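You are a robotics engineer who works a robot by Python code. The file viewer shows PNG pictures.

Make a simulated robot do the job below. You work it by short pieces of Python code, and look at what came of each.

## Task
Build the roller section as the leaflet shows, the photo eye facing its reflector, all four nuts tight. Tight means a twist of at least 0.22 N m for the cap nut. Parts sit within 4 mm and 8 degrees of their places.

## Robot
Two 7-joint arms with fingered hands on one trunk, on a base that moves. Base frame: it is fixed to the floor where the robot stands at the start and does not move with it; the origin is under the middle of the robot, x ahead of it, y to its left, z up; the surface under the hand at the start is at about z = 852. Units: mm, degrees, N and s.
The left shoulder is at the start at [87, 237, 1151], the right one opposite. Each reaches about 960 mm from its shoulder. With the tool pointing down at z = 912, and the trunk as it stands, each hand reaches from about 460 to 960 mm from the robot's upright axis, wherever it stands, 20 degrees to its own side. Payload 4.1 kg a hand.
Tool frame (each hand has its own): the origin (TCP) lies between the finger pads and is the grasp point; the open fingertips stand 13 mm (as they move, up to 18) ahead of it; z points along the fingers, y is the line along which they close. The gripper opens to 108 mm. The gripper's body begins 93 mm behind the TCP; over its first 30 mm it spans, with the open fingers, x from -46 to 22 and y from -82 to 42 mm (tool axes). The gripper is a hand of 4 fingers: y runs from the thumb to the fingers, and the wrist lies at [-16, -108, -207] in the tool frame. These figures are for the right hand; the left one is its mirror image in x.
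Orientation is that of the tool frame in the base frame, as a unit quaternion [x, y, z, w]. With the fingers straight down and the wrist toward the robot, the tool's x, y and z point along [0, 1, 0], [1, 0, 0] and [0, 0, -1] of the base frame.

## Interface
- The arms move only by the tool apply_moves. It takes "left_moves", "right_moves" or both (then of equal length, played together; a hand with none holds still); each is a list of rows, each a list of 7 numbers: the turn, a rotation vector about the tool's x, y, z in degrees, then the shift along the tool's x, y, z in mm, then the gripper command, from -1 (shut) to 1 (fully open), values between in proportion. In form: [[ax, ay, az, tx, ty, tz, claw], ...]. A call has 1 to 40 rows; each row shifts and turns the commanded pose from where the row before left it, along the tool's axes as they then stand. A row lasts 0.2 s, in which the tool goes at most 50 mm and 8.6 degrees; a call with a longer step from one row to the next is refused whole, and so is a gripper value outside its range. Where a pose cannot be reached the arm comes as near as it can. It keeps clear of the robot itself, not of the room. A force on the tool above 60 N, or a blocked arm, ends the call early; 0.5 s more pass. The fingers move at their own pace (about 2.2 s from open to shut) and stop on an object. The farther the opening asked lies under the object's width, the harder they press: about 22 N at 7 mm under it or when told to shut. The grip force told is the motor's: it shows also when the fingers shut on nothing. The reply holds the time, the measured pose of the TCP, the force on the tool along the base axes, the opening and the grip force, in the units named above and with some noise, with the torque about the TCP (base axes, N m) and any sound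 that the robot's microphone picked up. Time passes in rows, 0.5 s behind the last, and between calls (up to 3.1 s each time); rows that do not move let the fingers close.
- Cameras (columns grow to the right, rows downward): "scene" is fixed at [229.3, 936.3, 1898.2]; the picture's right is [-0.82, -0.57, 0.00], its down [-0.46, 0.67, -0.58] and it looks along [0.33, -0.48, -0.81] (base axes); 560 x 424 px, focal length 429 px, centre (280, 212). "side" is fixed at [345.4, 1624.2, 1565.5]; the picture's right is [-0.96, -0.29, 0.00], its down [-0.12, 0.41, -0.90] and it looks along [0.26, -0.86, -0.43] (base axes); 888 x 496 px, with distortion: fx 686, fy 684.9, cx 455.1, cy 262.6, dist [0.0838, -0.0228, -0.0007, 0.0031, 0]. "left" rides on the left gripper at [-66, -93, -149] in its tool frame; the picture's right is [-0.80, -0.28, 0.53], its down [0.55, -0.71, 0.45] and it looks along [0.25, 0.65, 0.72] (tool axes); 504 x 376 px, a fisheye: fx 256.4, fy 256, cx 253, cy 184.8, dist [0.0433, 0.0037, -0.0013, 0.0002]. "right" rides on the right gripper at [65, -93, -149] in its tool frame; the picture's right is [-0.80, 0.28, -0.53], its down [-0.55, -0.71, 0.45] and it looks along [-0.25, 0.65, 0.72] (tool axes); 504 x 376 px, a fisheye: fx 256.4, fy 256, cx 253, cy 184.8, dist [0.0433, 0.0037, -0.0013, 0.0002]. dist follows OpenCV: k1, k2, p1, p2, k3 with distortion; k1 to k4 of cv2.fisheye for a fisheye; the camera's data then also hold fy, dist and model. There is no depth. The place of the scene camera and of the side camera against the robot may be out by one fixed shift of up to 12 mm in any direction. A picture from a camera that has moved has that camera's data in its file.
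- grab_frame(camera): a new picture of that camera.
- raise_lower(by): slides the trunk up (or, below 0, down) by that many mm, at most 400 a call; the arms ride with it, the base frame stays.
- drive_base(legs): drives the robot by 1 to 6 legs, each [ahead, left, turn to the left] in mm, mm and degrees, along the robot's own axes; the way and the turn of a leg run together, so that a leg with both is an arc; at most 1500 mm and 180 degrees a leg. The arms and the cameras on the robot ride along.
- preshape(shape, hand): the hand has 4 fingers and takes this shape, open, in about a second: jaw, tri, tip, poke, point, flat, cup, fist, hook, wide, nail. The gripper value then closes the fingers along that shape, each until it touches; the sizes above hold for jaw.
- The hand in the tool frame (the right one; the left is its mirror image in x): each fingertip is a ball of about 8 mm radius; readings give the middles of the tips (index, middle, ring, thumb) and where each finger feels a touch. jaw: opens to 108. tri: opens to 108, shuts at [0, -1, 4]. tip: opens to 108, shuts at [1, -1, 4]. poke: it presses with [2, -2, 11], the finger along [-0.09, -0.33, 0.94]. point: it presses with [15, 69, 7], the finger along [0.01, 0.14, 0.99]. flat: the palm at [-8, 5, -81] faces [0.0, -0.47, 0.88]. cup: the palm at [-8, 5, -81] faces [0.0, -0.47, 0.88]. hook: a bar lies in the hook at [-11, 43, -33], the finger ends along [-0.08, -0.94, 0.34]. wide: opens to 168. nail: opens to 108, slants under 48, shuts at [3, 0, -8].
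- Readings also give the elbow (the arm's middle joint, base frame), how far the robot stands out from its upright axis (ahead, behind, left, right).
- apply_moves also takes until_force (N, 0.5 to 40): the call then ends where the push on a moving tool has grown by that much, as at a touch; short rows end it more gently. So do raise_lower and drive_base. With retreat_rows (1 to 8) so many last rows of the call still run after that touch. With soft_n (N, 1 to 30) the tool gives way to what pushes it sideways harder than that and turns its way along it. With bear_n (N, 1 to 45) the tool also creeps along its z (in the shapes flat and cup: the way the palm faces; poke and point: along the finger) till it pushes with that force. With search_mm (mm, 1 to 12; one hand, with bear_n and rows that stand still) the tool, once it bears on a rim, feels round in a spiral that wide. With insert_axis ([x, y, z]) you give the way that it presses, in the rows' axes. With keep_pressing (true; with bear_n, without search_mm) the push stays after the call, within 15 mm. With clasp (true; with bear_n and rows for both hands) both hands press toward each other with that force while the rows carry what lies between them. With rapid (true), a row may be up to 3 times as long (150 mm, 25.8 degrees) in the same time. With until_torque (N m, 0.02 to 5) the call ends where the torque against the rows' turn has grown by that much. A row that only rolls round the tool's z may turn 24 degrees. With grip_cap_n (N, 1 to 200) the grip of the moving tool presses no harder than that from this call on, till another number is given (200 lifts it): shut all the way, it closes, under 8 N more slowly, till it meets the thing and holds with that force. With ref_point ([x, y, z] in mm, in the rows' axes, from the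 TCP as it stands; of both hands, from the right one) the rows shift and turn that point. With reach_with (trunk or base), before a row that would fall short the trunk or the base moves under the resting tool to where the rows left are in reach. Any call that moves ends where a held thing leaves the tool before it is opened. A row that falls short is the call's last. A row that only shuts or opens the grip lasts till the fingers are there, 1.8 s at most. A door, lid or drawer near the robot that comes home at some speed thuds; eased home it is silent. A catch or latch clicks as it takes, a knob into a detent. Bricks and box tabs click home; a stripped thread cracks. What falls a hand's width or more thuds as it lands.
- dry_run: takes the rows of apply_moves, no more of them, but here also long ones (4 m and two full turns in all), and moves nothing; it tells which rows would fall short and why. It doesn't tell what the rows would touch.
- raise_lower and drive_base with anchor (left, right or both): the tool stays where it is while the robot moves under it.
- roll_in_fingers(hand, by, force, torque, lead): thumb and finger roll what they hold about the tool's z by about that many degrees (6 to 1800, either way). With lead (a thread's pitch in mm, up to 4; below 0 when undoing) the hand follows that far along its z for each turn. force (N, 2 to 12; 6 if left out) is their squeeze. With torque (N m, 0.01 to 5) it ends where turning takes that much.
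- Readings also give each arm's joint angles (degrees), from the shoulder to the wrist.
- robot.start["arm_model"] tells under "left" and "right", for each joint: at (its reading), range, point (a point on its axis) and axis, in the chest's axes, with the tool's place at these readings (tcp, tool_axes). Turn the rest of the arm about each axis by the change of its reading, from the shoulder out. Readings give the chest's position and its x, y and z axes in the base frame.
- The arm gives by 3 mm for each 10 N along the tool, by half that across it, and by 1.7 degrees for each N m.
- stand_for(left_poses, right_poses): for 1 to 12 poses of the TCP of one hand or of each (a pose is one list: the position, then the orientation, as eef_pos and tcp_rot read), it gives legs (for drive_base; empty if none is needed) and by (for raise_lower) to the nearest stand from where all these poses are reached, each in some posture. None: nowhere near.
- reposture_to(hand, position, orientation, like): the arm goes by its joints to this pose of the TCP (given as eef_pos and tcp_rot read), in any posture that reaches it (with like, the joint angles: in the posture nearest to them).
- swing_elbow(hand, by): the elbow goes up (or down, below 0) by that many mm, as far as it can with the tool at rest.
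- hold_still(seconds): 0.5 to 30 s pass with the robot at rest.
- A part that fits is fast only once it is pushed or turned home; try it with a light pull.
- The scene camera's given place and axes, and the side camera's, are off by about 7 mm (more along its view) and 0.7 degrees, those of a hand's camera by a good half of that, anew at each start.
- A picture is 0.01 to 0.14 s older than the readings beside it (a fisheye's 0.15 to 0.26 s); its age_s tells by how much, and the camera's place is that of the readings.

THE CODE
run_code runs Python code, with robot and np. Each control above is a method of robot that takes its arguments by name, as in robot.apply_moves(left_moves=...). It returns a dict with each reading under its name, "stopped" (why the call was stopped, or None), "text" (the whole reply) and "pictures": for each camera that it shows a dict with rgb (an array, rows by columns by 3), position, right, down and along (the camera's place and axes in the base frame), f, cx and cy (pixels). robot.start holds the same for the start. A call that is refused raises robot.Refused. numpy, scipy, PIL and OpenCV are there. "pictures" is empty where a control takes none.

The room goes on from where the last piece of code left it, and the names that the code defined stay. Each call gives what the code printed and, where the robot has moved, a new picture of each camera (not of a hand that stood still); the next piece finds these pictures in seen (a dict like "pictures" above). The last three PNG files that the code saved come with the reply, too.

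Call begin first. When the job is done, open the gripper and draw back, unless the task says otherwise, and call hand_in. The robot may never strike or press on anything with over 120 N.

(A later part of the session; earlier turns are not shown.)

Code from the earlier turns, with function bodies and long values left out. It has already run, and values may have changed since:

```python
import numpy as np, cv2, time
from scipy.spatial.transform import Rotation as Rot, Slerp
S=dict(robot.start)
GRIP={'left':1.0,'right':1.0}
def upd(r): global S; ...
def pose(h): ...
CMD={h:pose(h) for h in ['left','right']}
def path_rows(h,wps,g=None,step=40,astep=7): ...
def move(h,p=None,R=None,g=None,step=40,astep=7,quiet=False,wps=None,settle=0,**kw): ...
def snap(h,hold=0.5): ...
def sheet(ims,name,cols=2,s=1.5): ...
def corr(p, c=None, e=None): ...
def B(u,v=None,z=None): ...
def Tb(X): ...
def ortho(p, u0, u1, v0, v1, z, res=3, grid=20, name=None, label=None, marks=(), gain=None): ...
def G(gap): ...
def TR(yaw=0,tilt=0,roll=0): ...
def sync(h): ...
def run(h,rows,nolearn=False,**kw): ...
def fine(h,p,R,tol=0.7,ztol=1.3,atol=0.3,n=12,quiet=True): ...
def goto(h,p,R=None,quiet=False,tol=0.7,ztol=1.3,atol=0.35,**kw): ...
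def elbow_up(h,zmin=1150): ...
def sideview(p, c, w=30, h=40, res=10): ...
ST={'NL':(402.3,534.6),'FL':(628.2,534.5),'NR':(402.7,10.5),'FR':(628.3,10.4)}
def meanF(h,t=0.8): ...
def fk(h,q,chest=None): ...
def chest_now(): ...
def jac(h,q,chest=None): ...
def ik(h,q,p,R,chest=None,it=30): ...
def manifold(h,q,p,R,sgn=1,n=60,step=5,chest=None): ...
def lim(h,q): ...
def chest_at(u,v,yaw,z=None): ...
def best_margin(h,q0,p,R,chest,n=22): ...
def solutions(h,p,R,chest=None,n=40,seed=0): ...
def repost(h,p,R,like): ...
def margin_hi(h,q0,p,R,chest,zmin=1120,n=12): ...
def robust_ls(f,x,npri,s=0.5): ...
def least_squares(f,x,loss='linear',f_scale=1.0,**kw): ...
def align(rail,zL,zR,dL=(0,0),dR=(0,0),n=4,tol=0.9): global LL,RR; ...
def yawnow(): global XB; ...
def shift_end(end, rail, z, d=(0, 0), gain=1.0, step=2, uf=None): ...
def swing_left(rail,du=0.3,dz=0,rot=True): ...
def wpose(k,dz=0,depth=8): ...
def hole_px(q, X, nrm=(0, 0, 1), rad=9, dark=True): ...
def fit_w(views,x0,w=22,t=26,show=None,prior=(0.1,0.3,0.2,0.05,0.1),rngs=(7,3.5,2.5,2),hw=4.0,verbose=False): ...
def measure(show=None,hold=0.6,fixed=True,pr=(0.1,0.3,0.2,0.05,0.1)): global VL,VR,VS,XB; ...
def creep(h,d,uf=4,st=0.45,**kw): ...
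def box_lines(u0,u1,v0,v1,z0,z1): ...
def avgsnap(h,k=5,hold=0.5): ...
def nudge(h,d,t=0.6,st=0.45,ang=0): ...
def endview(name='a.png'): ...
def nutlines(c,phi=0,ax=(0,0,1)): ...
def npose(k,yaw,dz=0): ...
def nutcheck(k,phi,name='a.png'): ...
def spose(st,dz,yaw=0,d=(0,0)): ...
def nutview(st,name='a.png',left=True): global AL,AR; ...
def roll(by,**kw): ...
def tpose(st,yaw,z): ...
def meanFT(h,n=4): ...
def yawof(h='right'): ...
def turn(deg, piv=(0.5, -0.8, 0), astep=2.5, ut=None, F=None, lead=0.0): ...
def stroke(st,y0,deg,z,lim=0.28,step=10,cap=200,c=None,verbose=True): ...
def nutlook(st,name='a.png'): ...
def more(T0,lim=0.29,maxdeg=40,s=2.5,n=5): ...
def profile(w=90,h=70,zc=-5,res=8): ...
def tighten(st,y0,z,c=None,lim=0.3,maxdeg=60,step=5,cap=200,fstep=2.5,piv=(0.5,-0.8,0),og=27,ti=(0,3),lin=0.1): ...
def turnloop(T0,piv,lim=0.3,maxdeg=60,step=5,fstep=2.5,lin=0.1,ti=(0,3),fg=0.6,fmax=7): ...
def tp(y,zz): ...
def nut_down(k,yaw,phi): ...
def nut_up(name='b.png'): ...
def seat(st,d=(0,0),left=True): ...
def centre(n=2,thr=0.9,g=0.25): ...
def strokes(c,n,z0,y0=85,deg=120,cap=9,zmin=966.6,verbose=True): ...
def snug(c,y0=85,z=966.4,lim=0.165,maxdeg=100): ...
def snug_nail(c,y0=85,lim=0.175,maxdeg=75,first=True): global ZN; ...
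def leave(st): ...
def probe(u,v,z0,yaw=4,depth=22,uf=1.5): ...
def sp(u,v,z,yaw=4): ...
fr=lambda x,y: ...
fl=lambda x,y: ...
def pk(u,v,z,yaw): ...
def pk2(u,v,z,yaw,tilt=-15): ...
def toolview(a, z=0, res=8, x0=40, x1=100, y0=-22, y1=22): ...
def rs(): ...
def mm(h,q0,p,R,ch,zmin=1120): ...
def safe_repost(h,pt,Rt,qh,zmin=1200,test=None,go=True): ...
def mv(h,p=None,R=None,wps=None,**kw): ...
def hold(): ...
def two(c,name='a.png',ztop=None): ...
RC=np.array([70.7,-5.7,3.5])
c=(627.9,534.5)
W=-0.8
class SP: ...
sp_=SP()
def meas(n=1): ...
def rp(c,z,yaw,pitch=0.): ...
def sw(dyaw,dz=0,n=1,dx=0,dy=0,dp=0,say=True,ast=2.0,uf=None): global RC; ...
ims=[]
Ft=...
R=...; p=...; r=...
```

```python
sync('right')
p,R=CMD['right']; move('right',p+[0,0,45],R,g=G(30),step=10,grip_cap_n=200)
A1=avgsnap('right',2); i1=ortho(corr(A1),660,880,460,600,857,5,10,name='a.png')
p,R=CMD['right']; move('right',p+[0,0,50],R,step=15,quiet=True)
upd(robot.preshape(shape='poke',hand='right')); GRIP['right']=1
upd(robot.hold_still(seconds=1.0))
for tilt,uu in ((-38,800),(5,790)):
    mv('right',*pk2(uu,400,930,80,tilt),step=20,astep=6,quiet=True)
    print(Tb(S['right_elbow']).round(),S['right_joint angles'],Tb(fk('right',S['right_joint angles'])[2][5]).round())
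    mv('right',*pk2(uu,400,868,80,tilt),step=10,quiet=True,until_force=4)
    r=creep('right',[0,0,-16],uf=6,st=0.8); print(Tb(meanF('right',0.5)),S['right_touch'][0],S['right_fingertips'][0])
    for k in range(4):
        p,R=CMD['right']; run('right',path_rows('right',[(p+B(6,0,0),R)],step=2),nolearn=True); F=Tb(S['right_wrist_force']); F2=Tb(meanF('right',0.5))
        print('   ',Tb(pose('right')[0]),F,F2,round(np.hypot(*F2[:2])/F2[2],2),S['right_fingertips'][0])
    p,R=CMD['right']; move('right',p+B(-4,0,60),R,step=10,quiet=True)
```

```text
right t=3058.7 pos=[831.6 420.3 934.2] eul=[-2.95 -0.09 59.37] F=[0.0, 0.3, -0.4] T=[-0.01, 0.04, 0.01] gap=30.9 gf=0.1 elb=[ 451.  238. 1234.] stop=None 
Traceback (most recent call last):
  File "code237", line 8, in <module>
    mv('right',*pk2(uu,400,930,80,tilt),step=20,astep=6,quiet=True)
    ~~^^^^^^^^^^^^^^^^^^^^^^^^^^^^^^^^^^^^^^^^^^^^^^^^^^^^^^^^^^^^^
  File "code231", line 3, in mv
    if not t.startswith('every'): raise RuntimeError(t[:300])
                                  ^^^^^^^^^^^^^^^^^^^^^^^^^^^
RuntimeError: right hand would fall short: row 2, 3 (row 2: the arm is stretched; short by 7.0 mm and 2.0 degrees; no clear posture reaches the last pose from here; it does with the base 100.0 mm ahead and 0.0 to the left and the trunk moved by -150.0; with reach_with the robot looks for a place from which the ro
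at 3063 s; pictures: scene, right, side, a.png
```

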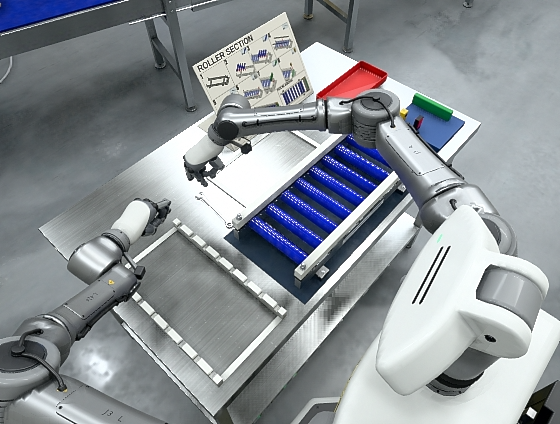

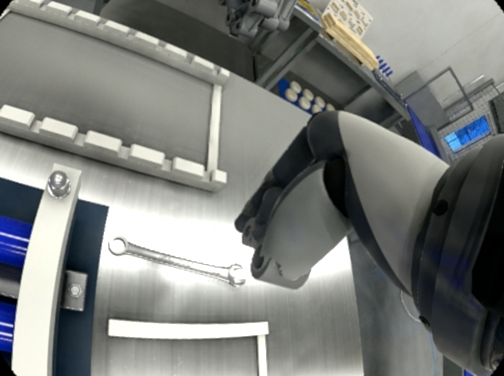

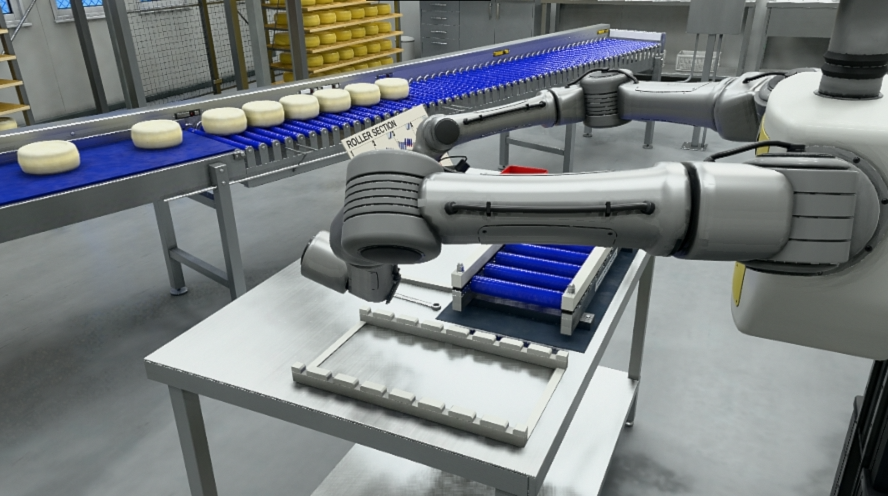

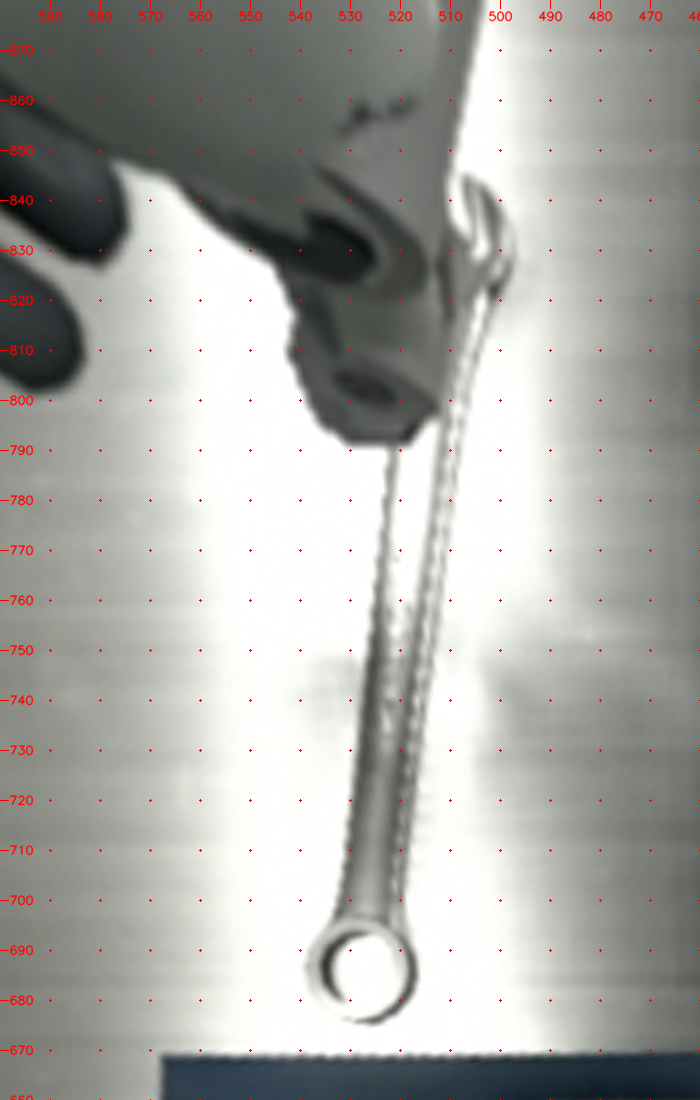

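```python
mv('right',*pk2(640,440,1020,30,0),step=25,astep=6,quiet=True)
for tilt in (-35,5):
    mv('right',*pk2(628,420,985,0,tilt),step=20,astep=6,quiet=True)
    print(Tb(S['right_elbow']).round(),S['right_joint angles'],Tb(fk('right',S['right_joint angles'])[2][5]).round())
    elbow_up('right',1140)
    goto('right',*pk2(628,420,968,0,tilt),step=6,tol=1.2)
    r=creep('right',[0,0,-16],uf=6,st=0.8); print(Tb(meanF('right',0.5)),S['right_touch'][0],S['right_fingertips'][0])
    for k in range(4):
        p,R=CMD['right']; run('right',path_rows('right',[(p+B(0,6,0),R)],step=2),nolearn=True); F=Tb(S['right_wrist_force']); F2=Tb(meanF('right',0.5))
        print('   ',Tb(pose('right')[0]),F,F2,round(np.hypot(*F2[:2])/F2[2],2),S['right_fingertips'][0])
    p,R=CMD['right']; move('right',p+B(0,-4,40),R,step=10,quiet=True)
```

```text
[ 197.  147. 1133.] [23.1, 66.0, -55.4, 120.5, -22.9, -54.6, 95.1] [ 412.  400. 1095.]
elbow 1132.6 -> [228.5, 109.5, 1152.6] 
goto right True T [626.7  418.34 971.3 ] err [-0.41 -0.09 -0.7 ] [-0.19 -0.02 -0.11] elb [ 228.  119. 1147.] gap 0.1 tries 3
 creep [625.87 417.73 960.2 ] stopped in row 18 (right hand): the force on the tool changed by as much as was asked; the commanded pose now lies on the row's line, as far along as the tool got [-0.5, 0.2, 3.5]
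[0.72 0.11 3.46] [3.6, -3.3, 9.5] [2.7, -0.6, 3.1]
    [625.27 424.4  960.9 ] [ 0.13 -1.7   3.6 ] [ 0.6  -1.53  2.9 ] 0.57 [1.5, 0.4, 3.3]
    [626.62 430.84 961.5 ] [ 0.46 -0.44  3.3 ] [ 1.08 -0.68  3.81] 0.34 [3.4, -2.3, 2.4]
    [625.43 435.22 961.6 ] [ 0.11 -2.31  5.  ] [-0.59 -2.6   4.94] 0.54 [2.3, -3.3, 1.8]
    [626.04 441.87 961.2 ] [-0.49 -1.58  3.3 ] [-0.86 -0.87  2.55] 0.48 [1.5, 2.2, 4.5]
[ 297.  162. 1247.] [52.9, 70.1, -67.4, 118.8, 44.7, -64.6, 70.8] [ 535.  400. 1204.]
goto right True T [629.26 418.08 970.1 ] err [-0.86  0.24  0.98] [ 0.25 -0.13  0.08] elb [ 318.  120. 1243.] gap 0.1 tries 2
 creep [628.92 418.34 965.6 ] stopped in row 13 (right hand): the force on the tool changed by as much as was asked; the commanded pose now lies on the row's line, as far along as the tool got [-0.1, 0.8, 1.1]
[-0.45 -0.44  2.68] [5.0, 5.1, 11.8] [1.5, 2.4, 4.4]
    [628.8  424.48 964.1 ] [0.64 0.49 1.1 ] [ 0.53 -0.44  0.9 ] 0.77 [3.4, -0.5, 3.8]
    [628.27 431.37 966.2 ] [-0.38 -1.67  4.1 ] [ 0.43 -0.75  3.2 ] 0.27 [2.8, 1.2, 3.5]
    [628.36 437.44 964.  ] [-0.83  0.19  1.5 ] [-0.06  0.09  1.3 ] 0.09 [1.9, -0.1, 3.3]
    [628.84 442.04 964.2 ] [-0.91 -0.73  2.3 ] [ 0.25 -0.8   2.96] 0.28 [2.3, 1.1, 2.6]
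at 3099 s; pictures: scene, right, side
```

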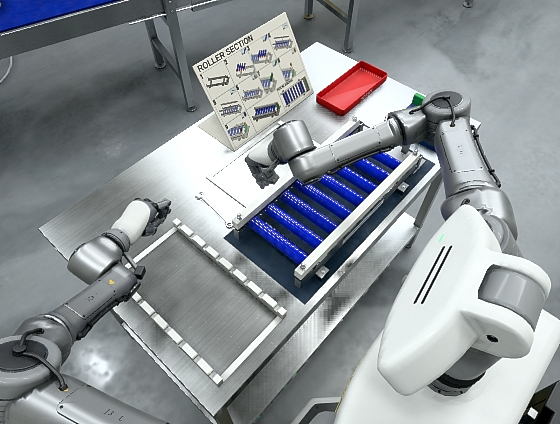

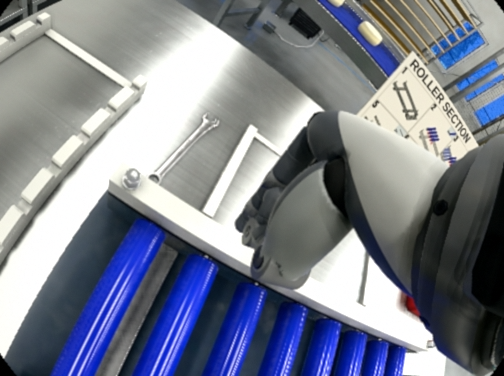

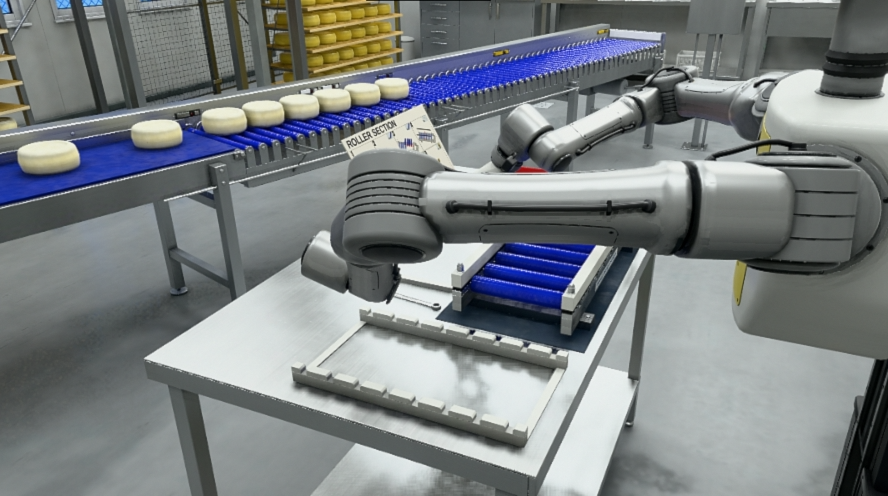

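```python
p,R=CMD['right']; mv('right',B(628,500,1005),TR(30,0),step=20,astep=6,quiet=True)
upd(robot.preshape(shape='tri',hand='right')); GRIP['right']=1
PV2=np.array([-5.0,-0.8,0])
def tp2(c,yaw,z): R=TR(yaw,0); return B(c[0],c[1],z)-R.apply(PV2),R
def tn(c,F=None,T=None):
    F=np.array(S['right_wrist_force']) if F is None else F; T=np.array(S['right_ft_torque']) if T is None else T
    r=(pose('right')[0]-B(c[0],c[1],0))/1000; return T[2]+r[0]*F[1]-r[1]*F[0]
def seat(c,yaw0,gap=25,z=None):
    run('right',[[0,0,0,0,0,0,float(G(gap))]]*3,grip_cap_n=200)
    p,R=CMD['right']
    mv('right',*tp2(c,yaw0,max(p[2],985)),step=15,astep=7,quiet=True)
    r=mv('right',*tp2(c,yaw0,972),step=5,quiet=True,until_force=3)
    if r['stopped']: return None
    goto('right',*tp2(c,yaw0,970),tol=0.8,quiet=True)
    r=creep('right',[0,0,-7],uf=2,st=0.6); print(S['right_touch'])
    if r['stopped']: nudge('right',(0,0,0.7),t=0.5)
    return True
c=ST['FL']
seat(c,50)
F0,T0=meanFT('right',4); print(F0,T0,S['right_fingertips'])
r=run('right',[[0,0,0,0,0,0,-1.]]*1,grip_cap_n=200)
def rep(tag=''):
    R=pose('right')[1]
    print(tag,round(yawof(),1),'Tn',round(tn(c),3),'Ft',R.inv().apply(S['right_wrist_force']).round(1),S['right_finger_gap'],S['right_grip_force'],'touch',S['right_touch'][1],S['right_touch'][3],'tips',[S['right_fingertips'][k] for k in (0,1,3)])
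rep('shut')
for i in range(2): meanF('right',0.5); rep()
b=snap('left',0); a=rs()
sheet([ortho(corr(a),c[0]-25,c[0]+25,c[1]-25,c[1]+25,962,13,5),sideview(corr(b),B(c[0],c[1],965),60,25,13)],'a.png',2,1)
```

```text
creep [625.34 538.14 966.2 ] stopped in row 11 (right hand): the force on the tool changed by as much as was asked; the commanded pose now lies on the row's line, as far along as the tool got [-0.5, 0.9, 1.8]
[None, [-4.6, 16.4, 12.1], None, None]
 nudge (0, 0, 0.7) [625.08 537.8  965.9 ] F [-0.19  0.12 -0.19] [0.01, 0.01, 0.03]
[-0.14 -0.03  0.04] [-0.02  0.01  0.02] [[8.4, 20.0, 3.6], [-9.5, 20.6, 3.6], [-27.0, -6.7, -59.8], [-0.8, -20.8, 2.7]]
shut 49.8 Tn 0.042 Ft [ 1.5 -2.3 -1.6] 13.4 18.5 touch None [-0.4, -5.9, 2.9] tips [[10.0, 11.5, 5.1], [-9.2, 16.4, 3.0], [0.1, -11.9, 4.0]]
 49.8 Tn 0.053 Ft [ 6.5 -3.7 -0.7] 11.0 21.7 touch [-9.9, 6.4, 0.9] [-1.2, -5.3, 1.9] tips [[10.0, 11.5, 5.1], [-10.6, 13.5, 0.9], [0.8, -9.9, 2.0]]
 49.9 Tn -0.005 Ft [10.9  0.2 -0.3] 7.7 22.2 touch [-8.4, 5.6, 1.6] [-0.1, 0.8, 5.8] tips [[7.6, 9.6, 4.0], [-10.0, 10.7, 1.3], [3.3, -0.7, -2.0]]
at 3116 s; pictures: scene, right, side, a.png
```

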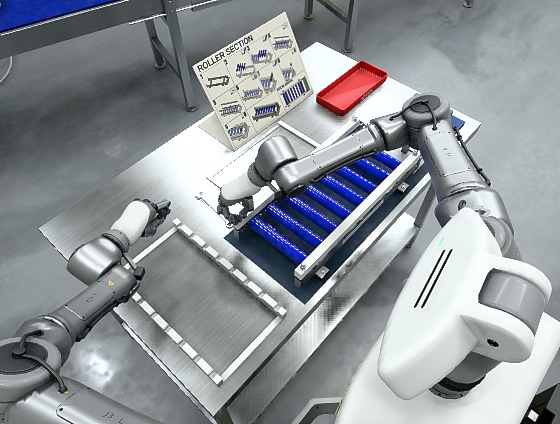

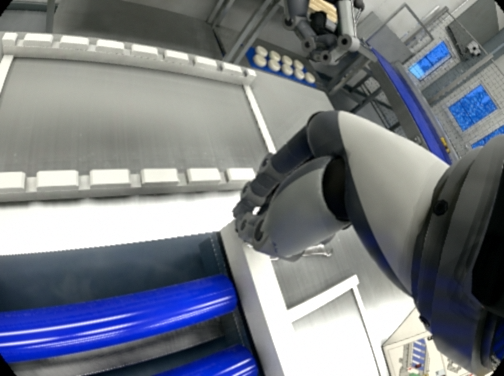

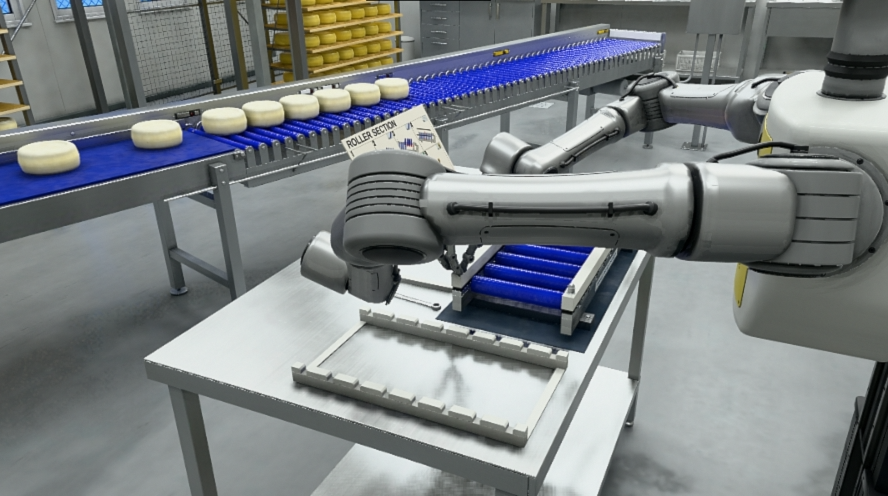

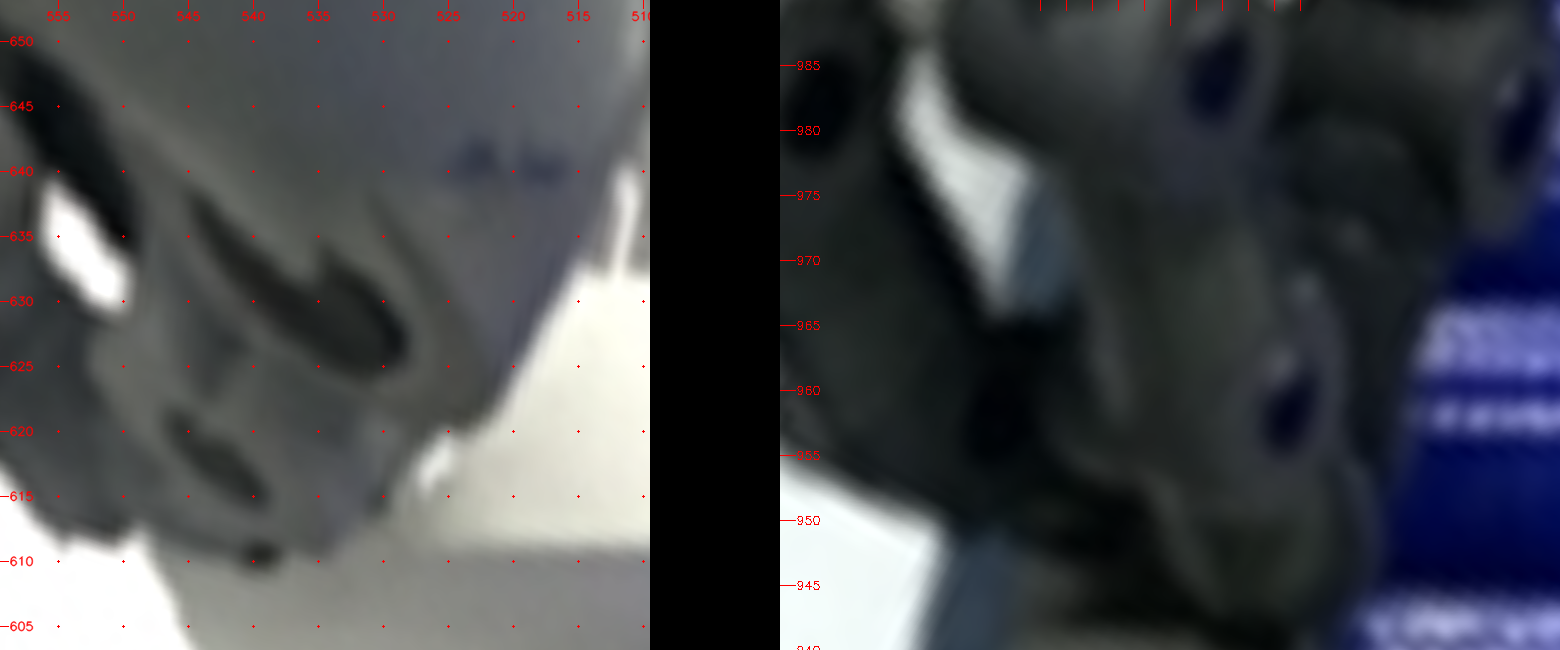

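```python
run('right',[[0,0,0,0,0,0,float(G(26))]]*2)
p,R=CMD['right']; move('right',p+[0,0,40],R,step=6,quiet=True)
upd(robot.preshape(shape='poke',hand='right')); GRIP['right']=1
mv('right',B(628+25,534-25,1000),TR(20,0),step=15,quiet=True)
nutlook('FL','a.png')
```

```text
[ 535.58  533.1  1153.11] [ 617.35  812.39 1080.75]
at 3124 s; pictures: scene, right, side, a.png
```

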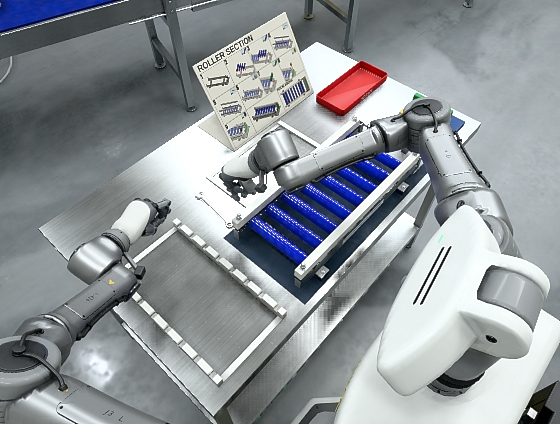

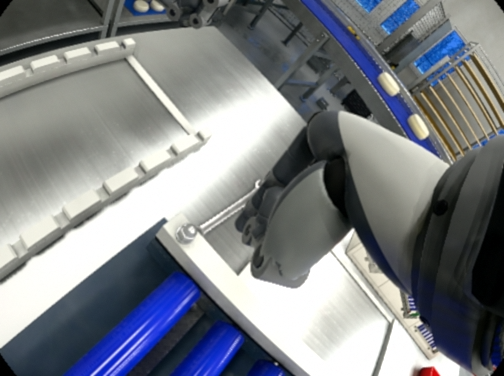

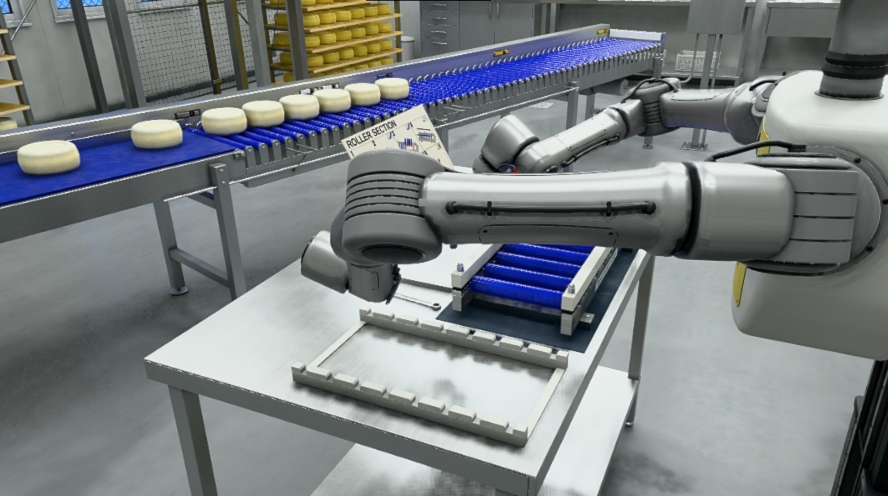

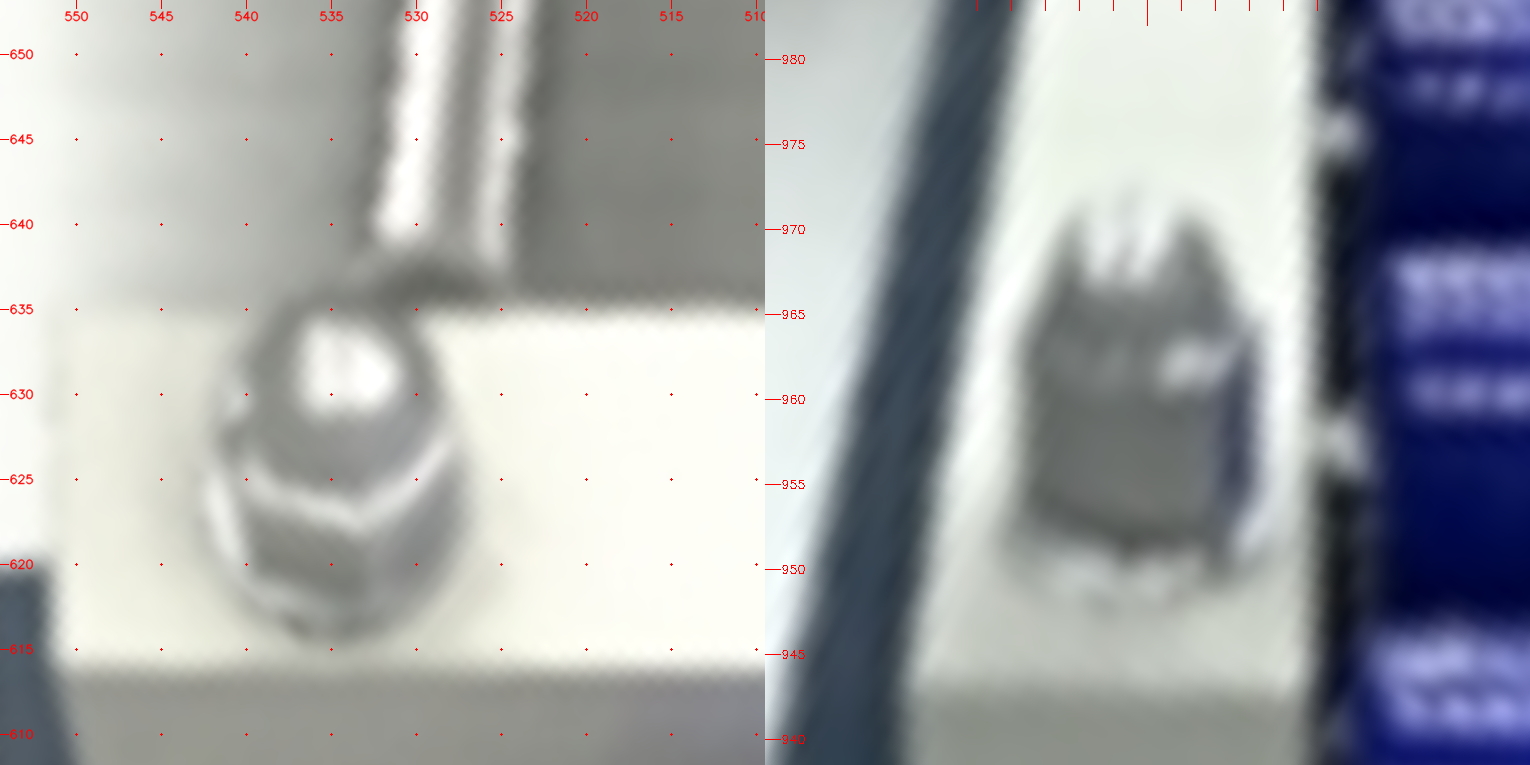

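```python
c=np.array([628.6,534.4])
def dirv(a): return np.array([np.cos(np.radians(a)),np.sin(np.radians(a))])
def ballW(): p,R=pose('right'); return Tb(p+R.apply(S['right_fingertips'][0]))
def touchW(k=0):
    p,R=pose('right'); t=S['right_touch'][k]; return None if t is None else Tb(p+R.apply(t))
q=c+19*dirv(40)
mv('right',*pk2(q[0],q[1],990,40,-20),step=10,astep=5,quiet=True); print(Tb(S['right_elbow']).round(),S['right_joint angles'])
goto('right',*pk2(q[0],q[1],968,40,-20),step=6,tol=0.8)
r=creep('right',[0,0,-8],uf=2,st=0.8)
n_=dirv(40); t_=dirv(-50)
for i in range(12):
    p,R=CMD['right']; r=run('right',path_rows('right',[(p-B(*(2*n_),0),R)],step=1.0),nolearn=True)
    F=Tb(meanF('right',0.5)); b=ballW(); tw=touchW()
    print(i,'F n,t,z',np.round([F[:2]@n_,F[:2]@t_,F[2]],1),'ball',np.round([(b[:2]-c)@n_,(b[:2]-c)@t_,b[2]],1),'touch',None if tw is None else np.round([(tw[:2]-c)@n_,(tw[:2]-c)@t_,tw[2]],1),S['right_fingertips'][0],r['stopped'] or '')
    if np.linalg.norm(F)>33 or r['stopped'] or b[2]>966: break
p,R=CMD['right']; move('right',p+B(*(2*(i+1)*n_),0),R,step=4,quiet=True); print(meanF('right',0.5),ballW())
```

```text
[ 292.  172. 1191.] [44.5, 64.3, -64.7, 117.0, 28.2, -29.4, 47.0]
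goto right True T [643.63 545.36 970.6 ] err [-0.16 -0.73  0.35] [ 0.29  0.02 -0.1 ] elb [ 309.  135. 1175.] gap 0.4 tries 0
 creep [644.01 544.09 962.8 ] None [0.6, 0.3, 0.2]
0 F n,t,z [ 0.1 -0.1  0.5] ball [ 16.8   0.9 959.3] touch [ 16.8  -0.4 953.6] [1.7, 0.1, 3.6] 
1 F n,t,z [ 0.2 -0.1  0.4] ball [ 13.4  -0.2 958.9] touch [ 14.2  -0.4 950.9] [1.5, -0.4, 2.5] 
2 F n,t,z [ 1.1 -0.1  0.6] ball [ 14.1  -0.8 960.2] touch [  8.7  -0.2 962.6] [3.3, -0.6, 2.8] 
3 F n,t,z [0.6 0.2 0.2] ball [ 13.3   1.1 959.7] touch [  6.8  -0.  958.9] [1.5, 1.7, 3.1] 
4 F n,t,z [ 3.4 -0.4  0.5] ball [ 12.7  -0.7 960. ] touch [  7.1  -0.7 963.7] [2.1, 2.1, 3.7] 
5 F n,t,z [ 5.9 -0.4 -0.1] ball [ 10.4  -0.7 960.6] touch [  5.4  -0.9 962. ] [2.1, 2.1, 3.7] 
6 F n,t,z [ 8.5 -0.6  0.9] ball [ 10.7  -0.6 958.3] touch [  5.4  -0.7 962.4] [1.9, 1.8, 4.1] 
7 F n,t,z [  9.5 -11.3  -0.2] ball [  7.3  -8.6 959.9] touch [  5.6  -5.  959.1] [3.0, -0.8, 2.4] 
8 F n,t,z [ 10.2 -13.6   0.1] ball [  6.4 -11.8 960.7] touch [  3.8  -8.4 963.3] [6.3, -1.6, 2.4] 
9 F n,t,z [  9.8 -15.8  -0.6] ball [  5.3  -9.6 958.8] touch [  3.1  -7.  960.3] [1.7, 1.0, 3.2] 
10 F n,t,z [ 10.2 -17.4  -0.4] ball [  3.5  -8.8 960.7] touch [  2.4  -5.2 962.2] [2.5, 0.6, 2.5] 
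11 F n,t,z [ 11.6 -17.2  -0.6] ball [  3.7  -9.7 960.6] touch [  2.9  -7.8 962.6] [1.7, 1.8, 3.8] 
[ 0.16 -0.43  0.3 ] [643.31 547.01 959.86]
at 3148 s; pictures: scene, right, side
```

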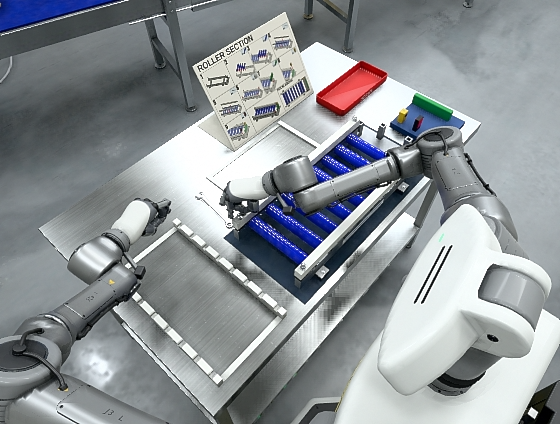

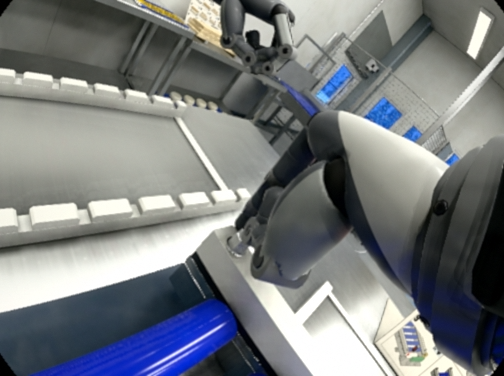

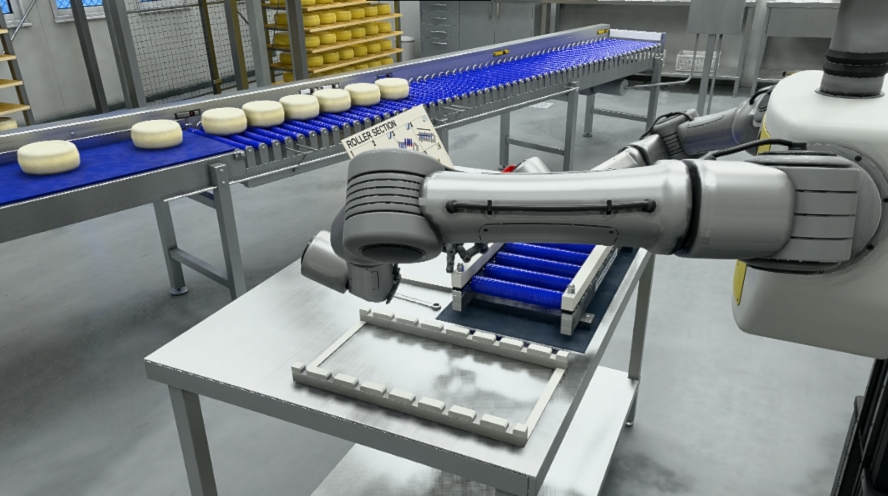

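```python
p,R=CMD['right']; move('right',p+[0,0,35],R,step=6,quiet=True)
mv('right',B(628+25,534-25,1000),TR(20,0),step=15,quiet=True)
nutlook('FL','a.png')
```

```text
[ 536.24  533.28 1152.17] [ 617.35  812.39 1080.85]
at 3152 s; pictures: scene, right, side, a.png
```

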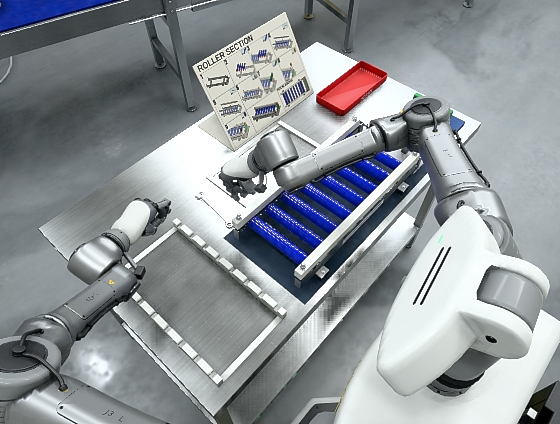

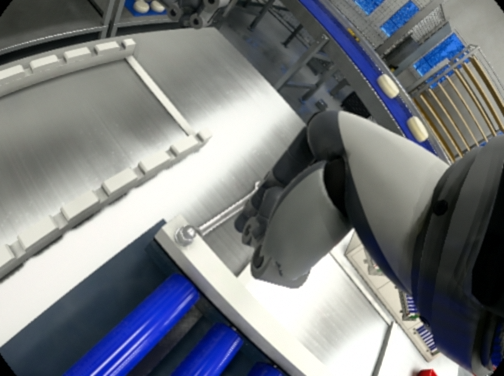

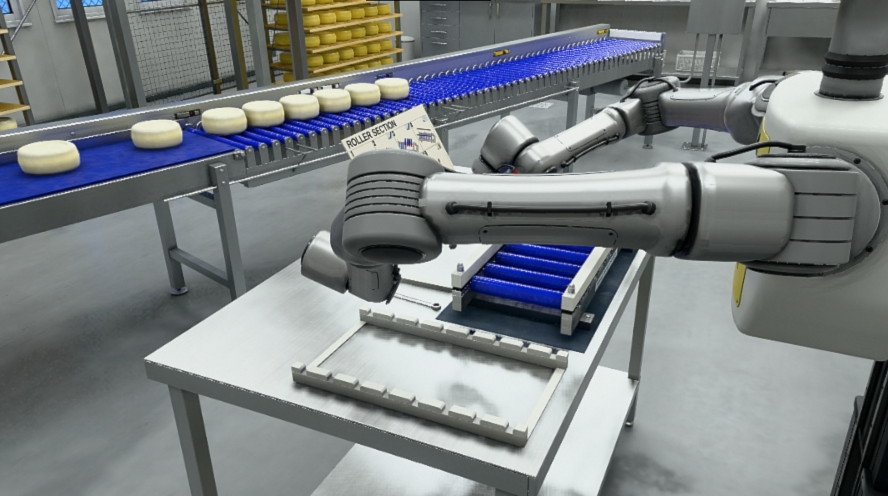

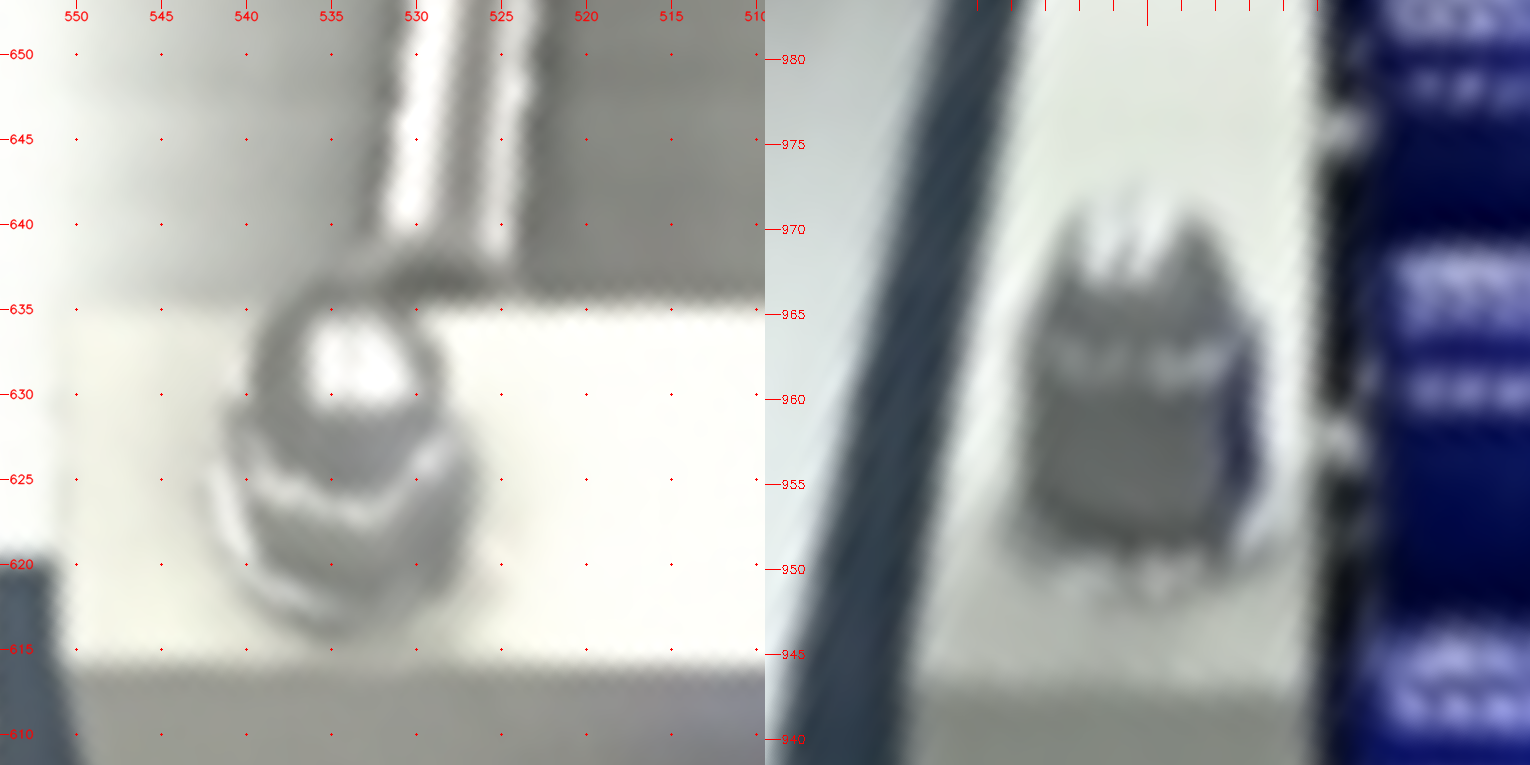

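```python
upd(robot.preshape(shape='tip',hand='right')); GRIP['right']=1
PV2=np.array([0.7,-0.8,0])
c=np.array([628.6,534.4])
def rep(tag='',ks=(0,3)):
    R=pose('right')[1]
    print(tag,round(yawof(),1),'z',pose('right')[0][2],'Tn',round(tn(c),3),'Ft',R.inv().apply(S['right_wrist_force']).round(1),S['right_finger_gap'],S['right_grip_force'],'touch',[S['right_touch'][k] for k in ks],'tips',[S['right_fingertips'][k] for k in ks])
seat(c,40); zs=CMD['right'][0][2]
for yw in (40,10,70,40):
    run('right',[[0,0,0,0,0,0,float(G(24))]]*2)
    move('right',*tp2(c,yw,966.5),astep=6,quiet=True); fine('right',*tp2(c,yw,966.5),0.9,0.9,0.6)
    run('right',[[0,0,0,0,0,0,-1.]]*2,grip_cap_n=8)
    gs=[];ts=[]
    for i in range(4): meanF('right',0.5); gs.append(S['right_finger_gap']); ts.append(np.array(S['right_touch'][0])-S['right_touch'][3])
    rep(); print('   gap',np.mean(gs),'touch diff',np.mean(ts,0))
```

```text
creep [630.97 535.27 964.7 ] stopped in row 8 (right hand): the force on the tool changed by as much as was asked; the commanded pose now lies on the row's line, as far along as the tool got [0.4, -0.2, -0.2]
[[4.1, -6.1, 7.0], None, None, None]
 nudge (0, 0, 0.7) [630.7  534.32 965.3 ] F [-0.33 -0.18  0.29] [-0.01, 0.0, 0.01]
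 40.0 z 966.0 Tn 0.023 Ft [-0.7  2.   0.4] 11.1 7.8 touch [[0.6, 5.1, 4.4], [0.4, -8.8, 1.9]] tips [[0.8, 10.7, 3.8], [0.0, -14.2, 1.8]]
   gap 10.775 touch diff [-0.25 12.85  1.98]
 10.3 z 966.6 Tn -0.025 Ft [-3.1 -1.1 -0.4] 10.7 8.2 touch [[5.1, 6.1, 4.6], [2.2, -9.0, 2.1]] tips [[0.9, 10.9, 3.8], [0.6, -14.5, 4.0]]
   gap 10.5 touch diff [ 1.75 15.    1.67]
 70.0 z 965.8 Tn -0.062 Ft [-3.7  0.5  0.2] 8.9 8.4 touch [[4.1, 7.0, 4.8], [2.6, -8.7, 3.3]] tips [[2.1, 10.9, 4.3], [-0.1, -13.1, 3.3]]
   gap 9.0 touch diff [ 1.12 15.7   1.88]
 40.0 z 966.5 Tn 0.001 Ft [-0.7  1.9 -0.1] 7.8 7.8 touch [[0.5, 6.1, 5.0], [0.9, -6.9, 3.0]] tips [[0.7, 11.1, 4.3], [0.3, -13.1, 3.7]]
   gap 7.525 touch diff [ 0.08 13.15  1.82]
at 3190 s; pictures: scene, right, side
```

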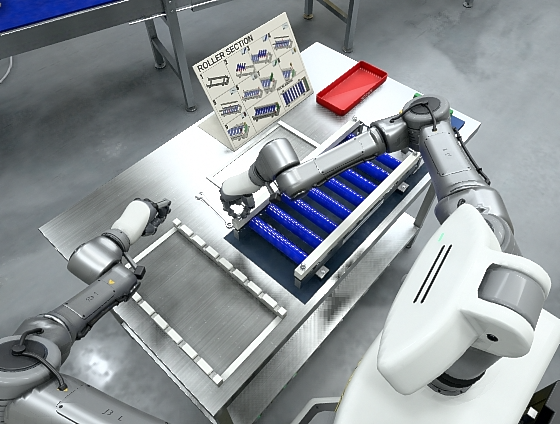

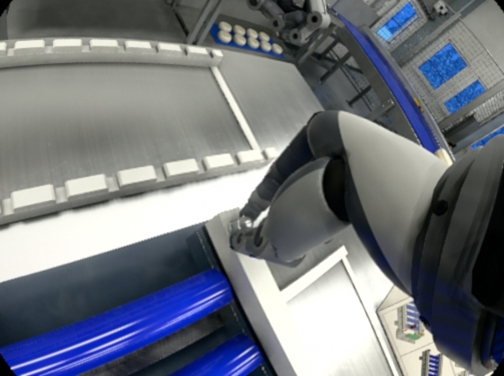

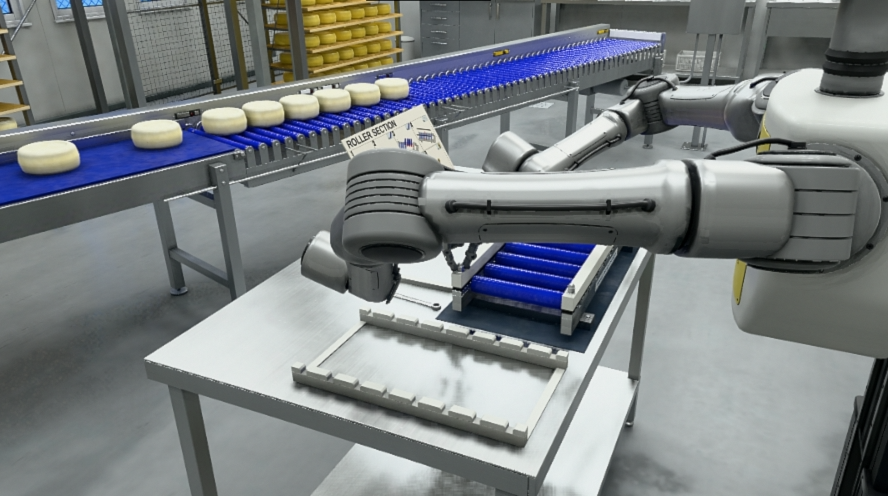

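```python
t0=S['time']
run('right',[[0,0,0,0,0,0,-1.]],grip_cap_n=200); rep()
r=upd(robot.roll_in_fingers(hand='right',by=60,force=12,torque=0.3)); sync('right')
print(S['time']-t0); print(r['text'][:150]); print([l for l in r['text'].split('\n') if not l.startswith(('left','right_','time','chest'))]); rep()
```

```text
40.0 z 966.3 Tn 0.011 Ft [-1.2  1.6  0.2] 7.8 21.6 touch [[1.3, 5.8, 4.5], [0.7, -7.3, 3.1]] tips [[0.9, 9.5, 4.2], [0.1, -12.3, 3.3]]
8.600000000000364
time: 3198.8
left_eef_pos: [817.4, 589.6, 1014.2]
left_tcp_rot: [0.948, 0.102, 0.033, 0.299]
left_wrist_force: [-0.7, 0.4, -0.2]
left_mean force: [-0.
['trunk travel left (down, up): [-797.0, 143.0]', 'robot x, y, heading: [92.1, 710.5, -7.6]', 'stands out: [774.0, 289.0, 452.0, 524.0]', 'fingers rolled: 60.0', 'strokes: 1']
 -19.8 z 967.7 Tn -0.032 Ft [ 1.  -1.4  0.7] 15.8 0.1 touch [None, [1.3, -9.5, 3.4]] tips [[-0.3, 15.4, 3.4], [-0.6, -17.2, 2.6]]
at 3199 s; pictures: scene, right, side
```

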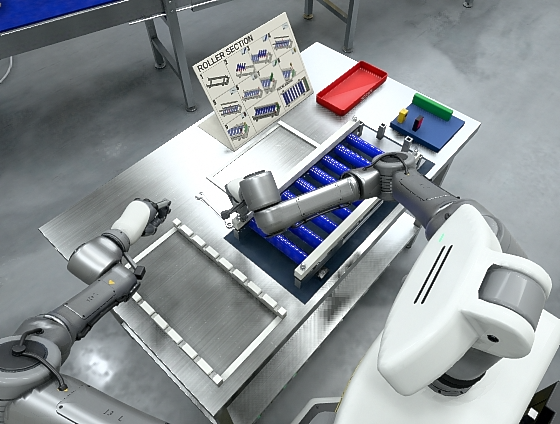

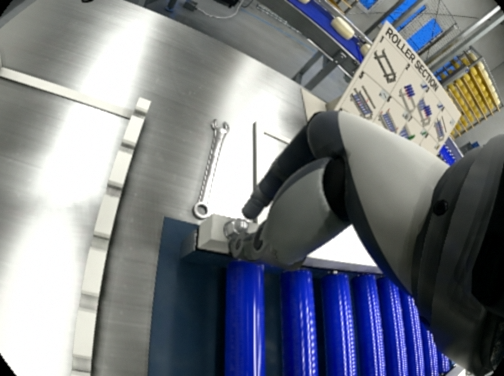

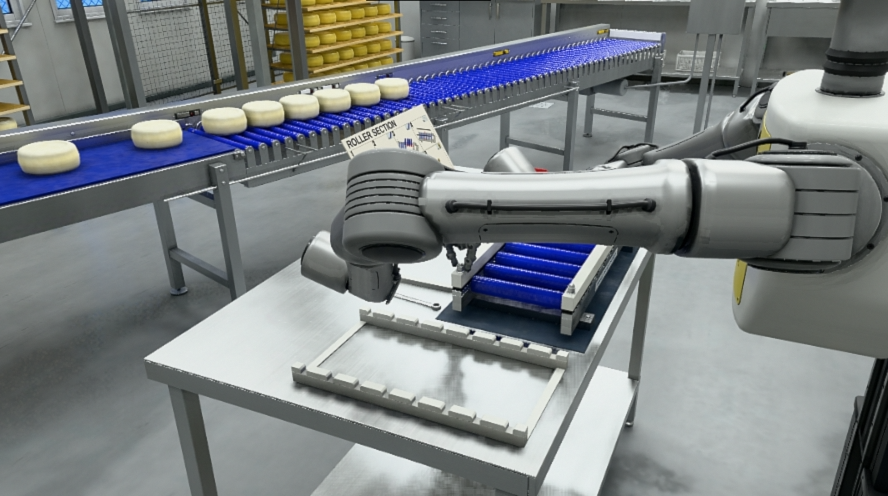

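```python
def look_nut(st,name='a.png'):
    run('right',[[0,0,0,0,0,0,float(G(26))]]*2)
    p,R=CMD['right']; move('right',np.r_[p[:2],992],R,step=8,quiet=True)
    cc=ST[st]; mv('right',B(cc[0]+25,cc[1]-25,992),TR(20,0),step=15,astep=7,quiet=True)
    AR=avgsnap('right',4); AL=avgsnap('left',3,0)
    ims=[ortho(corr(AR),cc[0]-20,cc[0]+15,cc[1]-17,cc[1]+17,963.5,17,5),sideview(corr(AL),B(*cc,961),34,17.5,17)]
    sheet(ims,name,2,1); return ims
NL_=[look_nut('FL')]
```

```text
at 3203 s; pictures: scene, right, side, a.png
```

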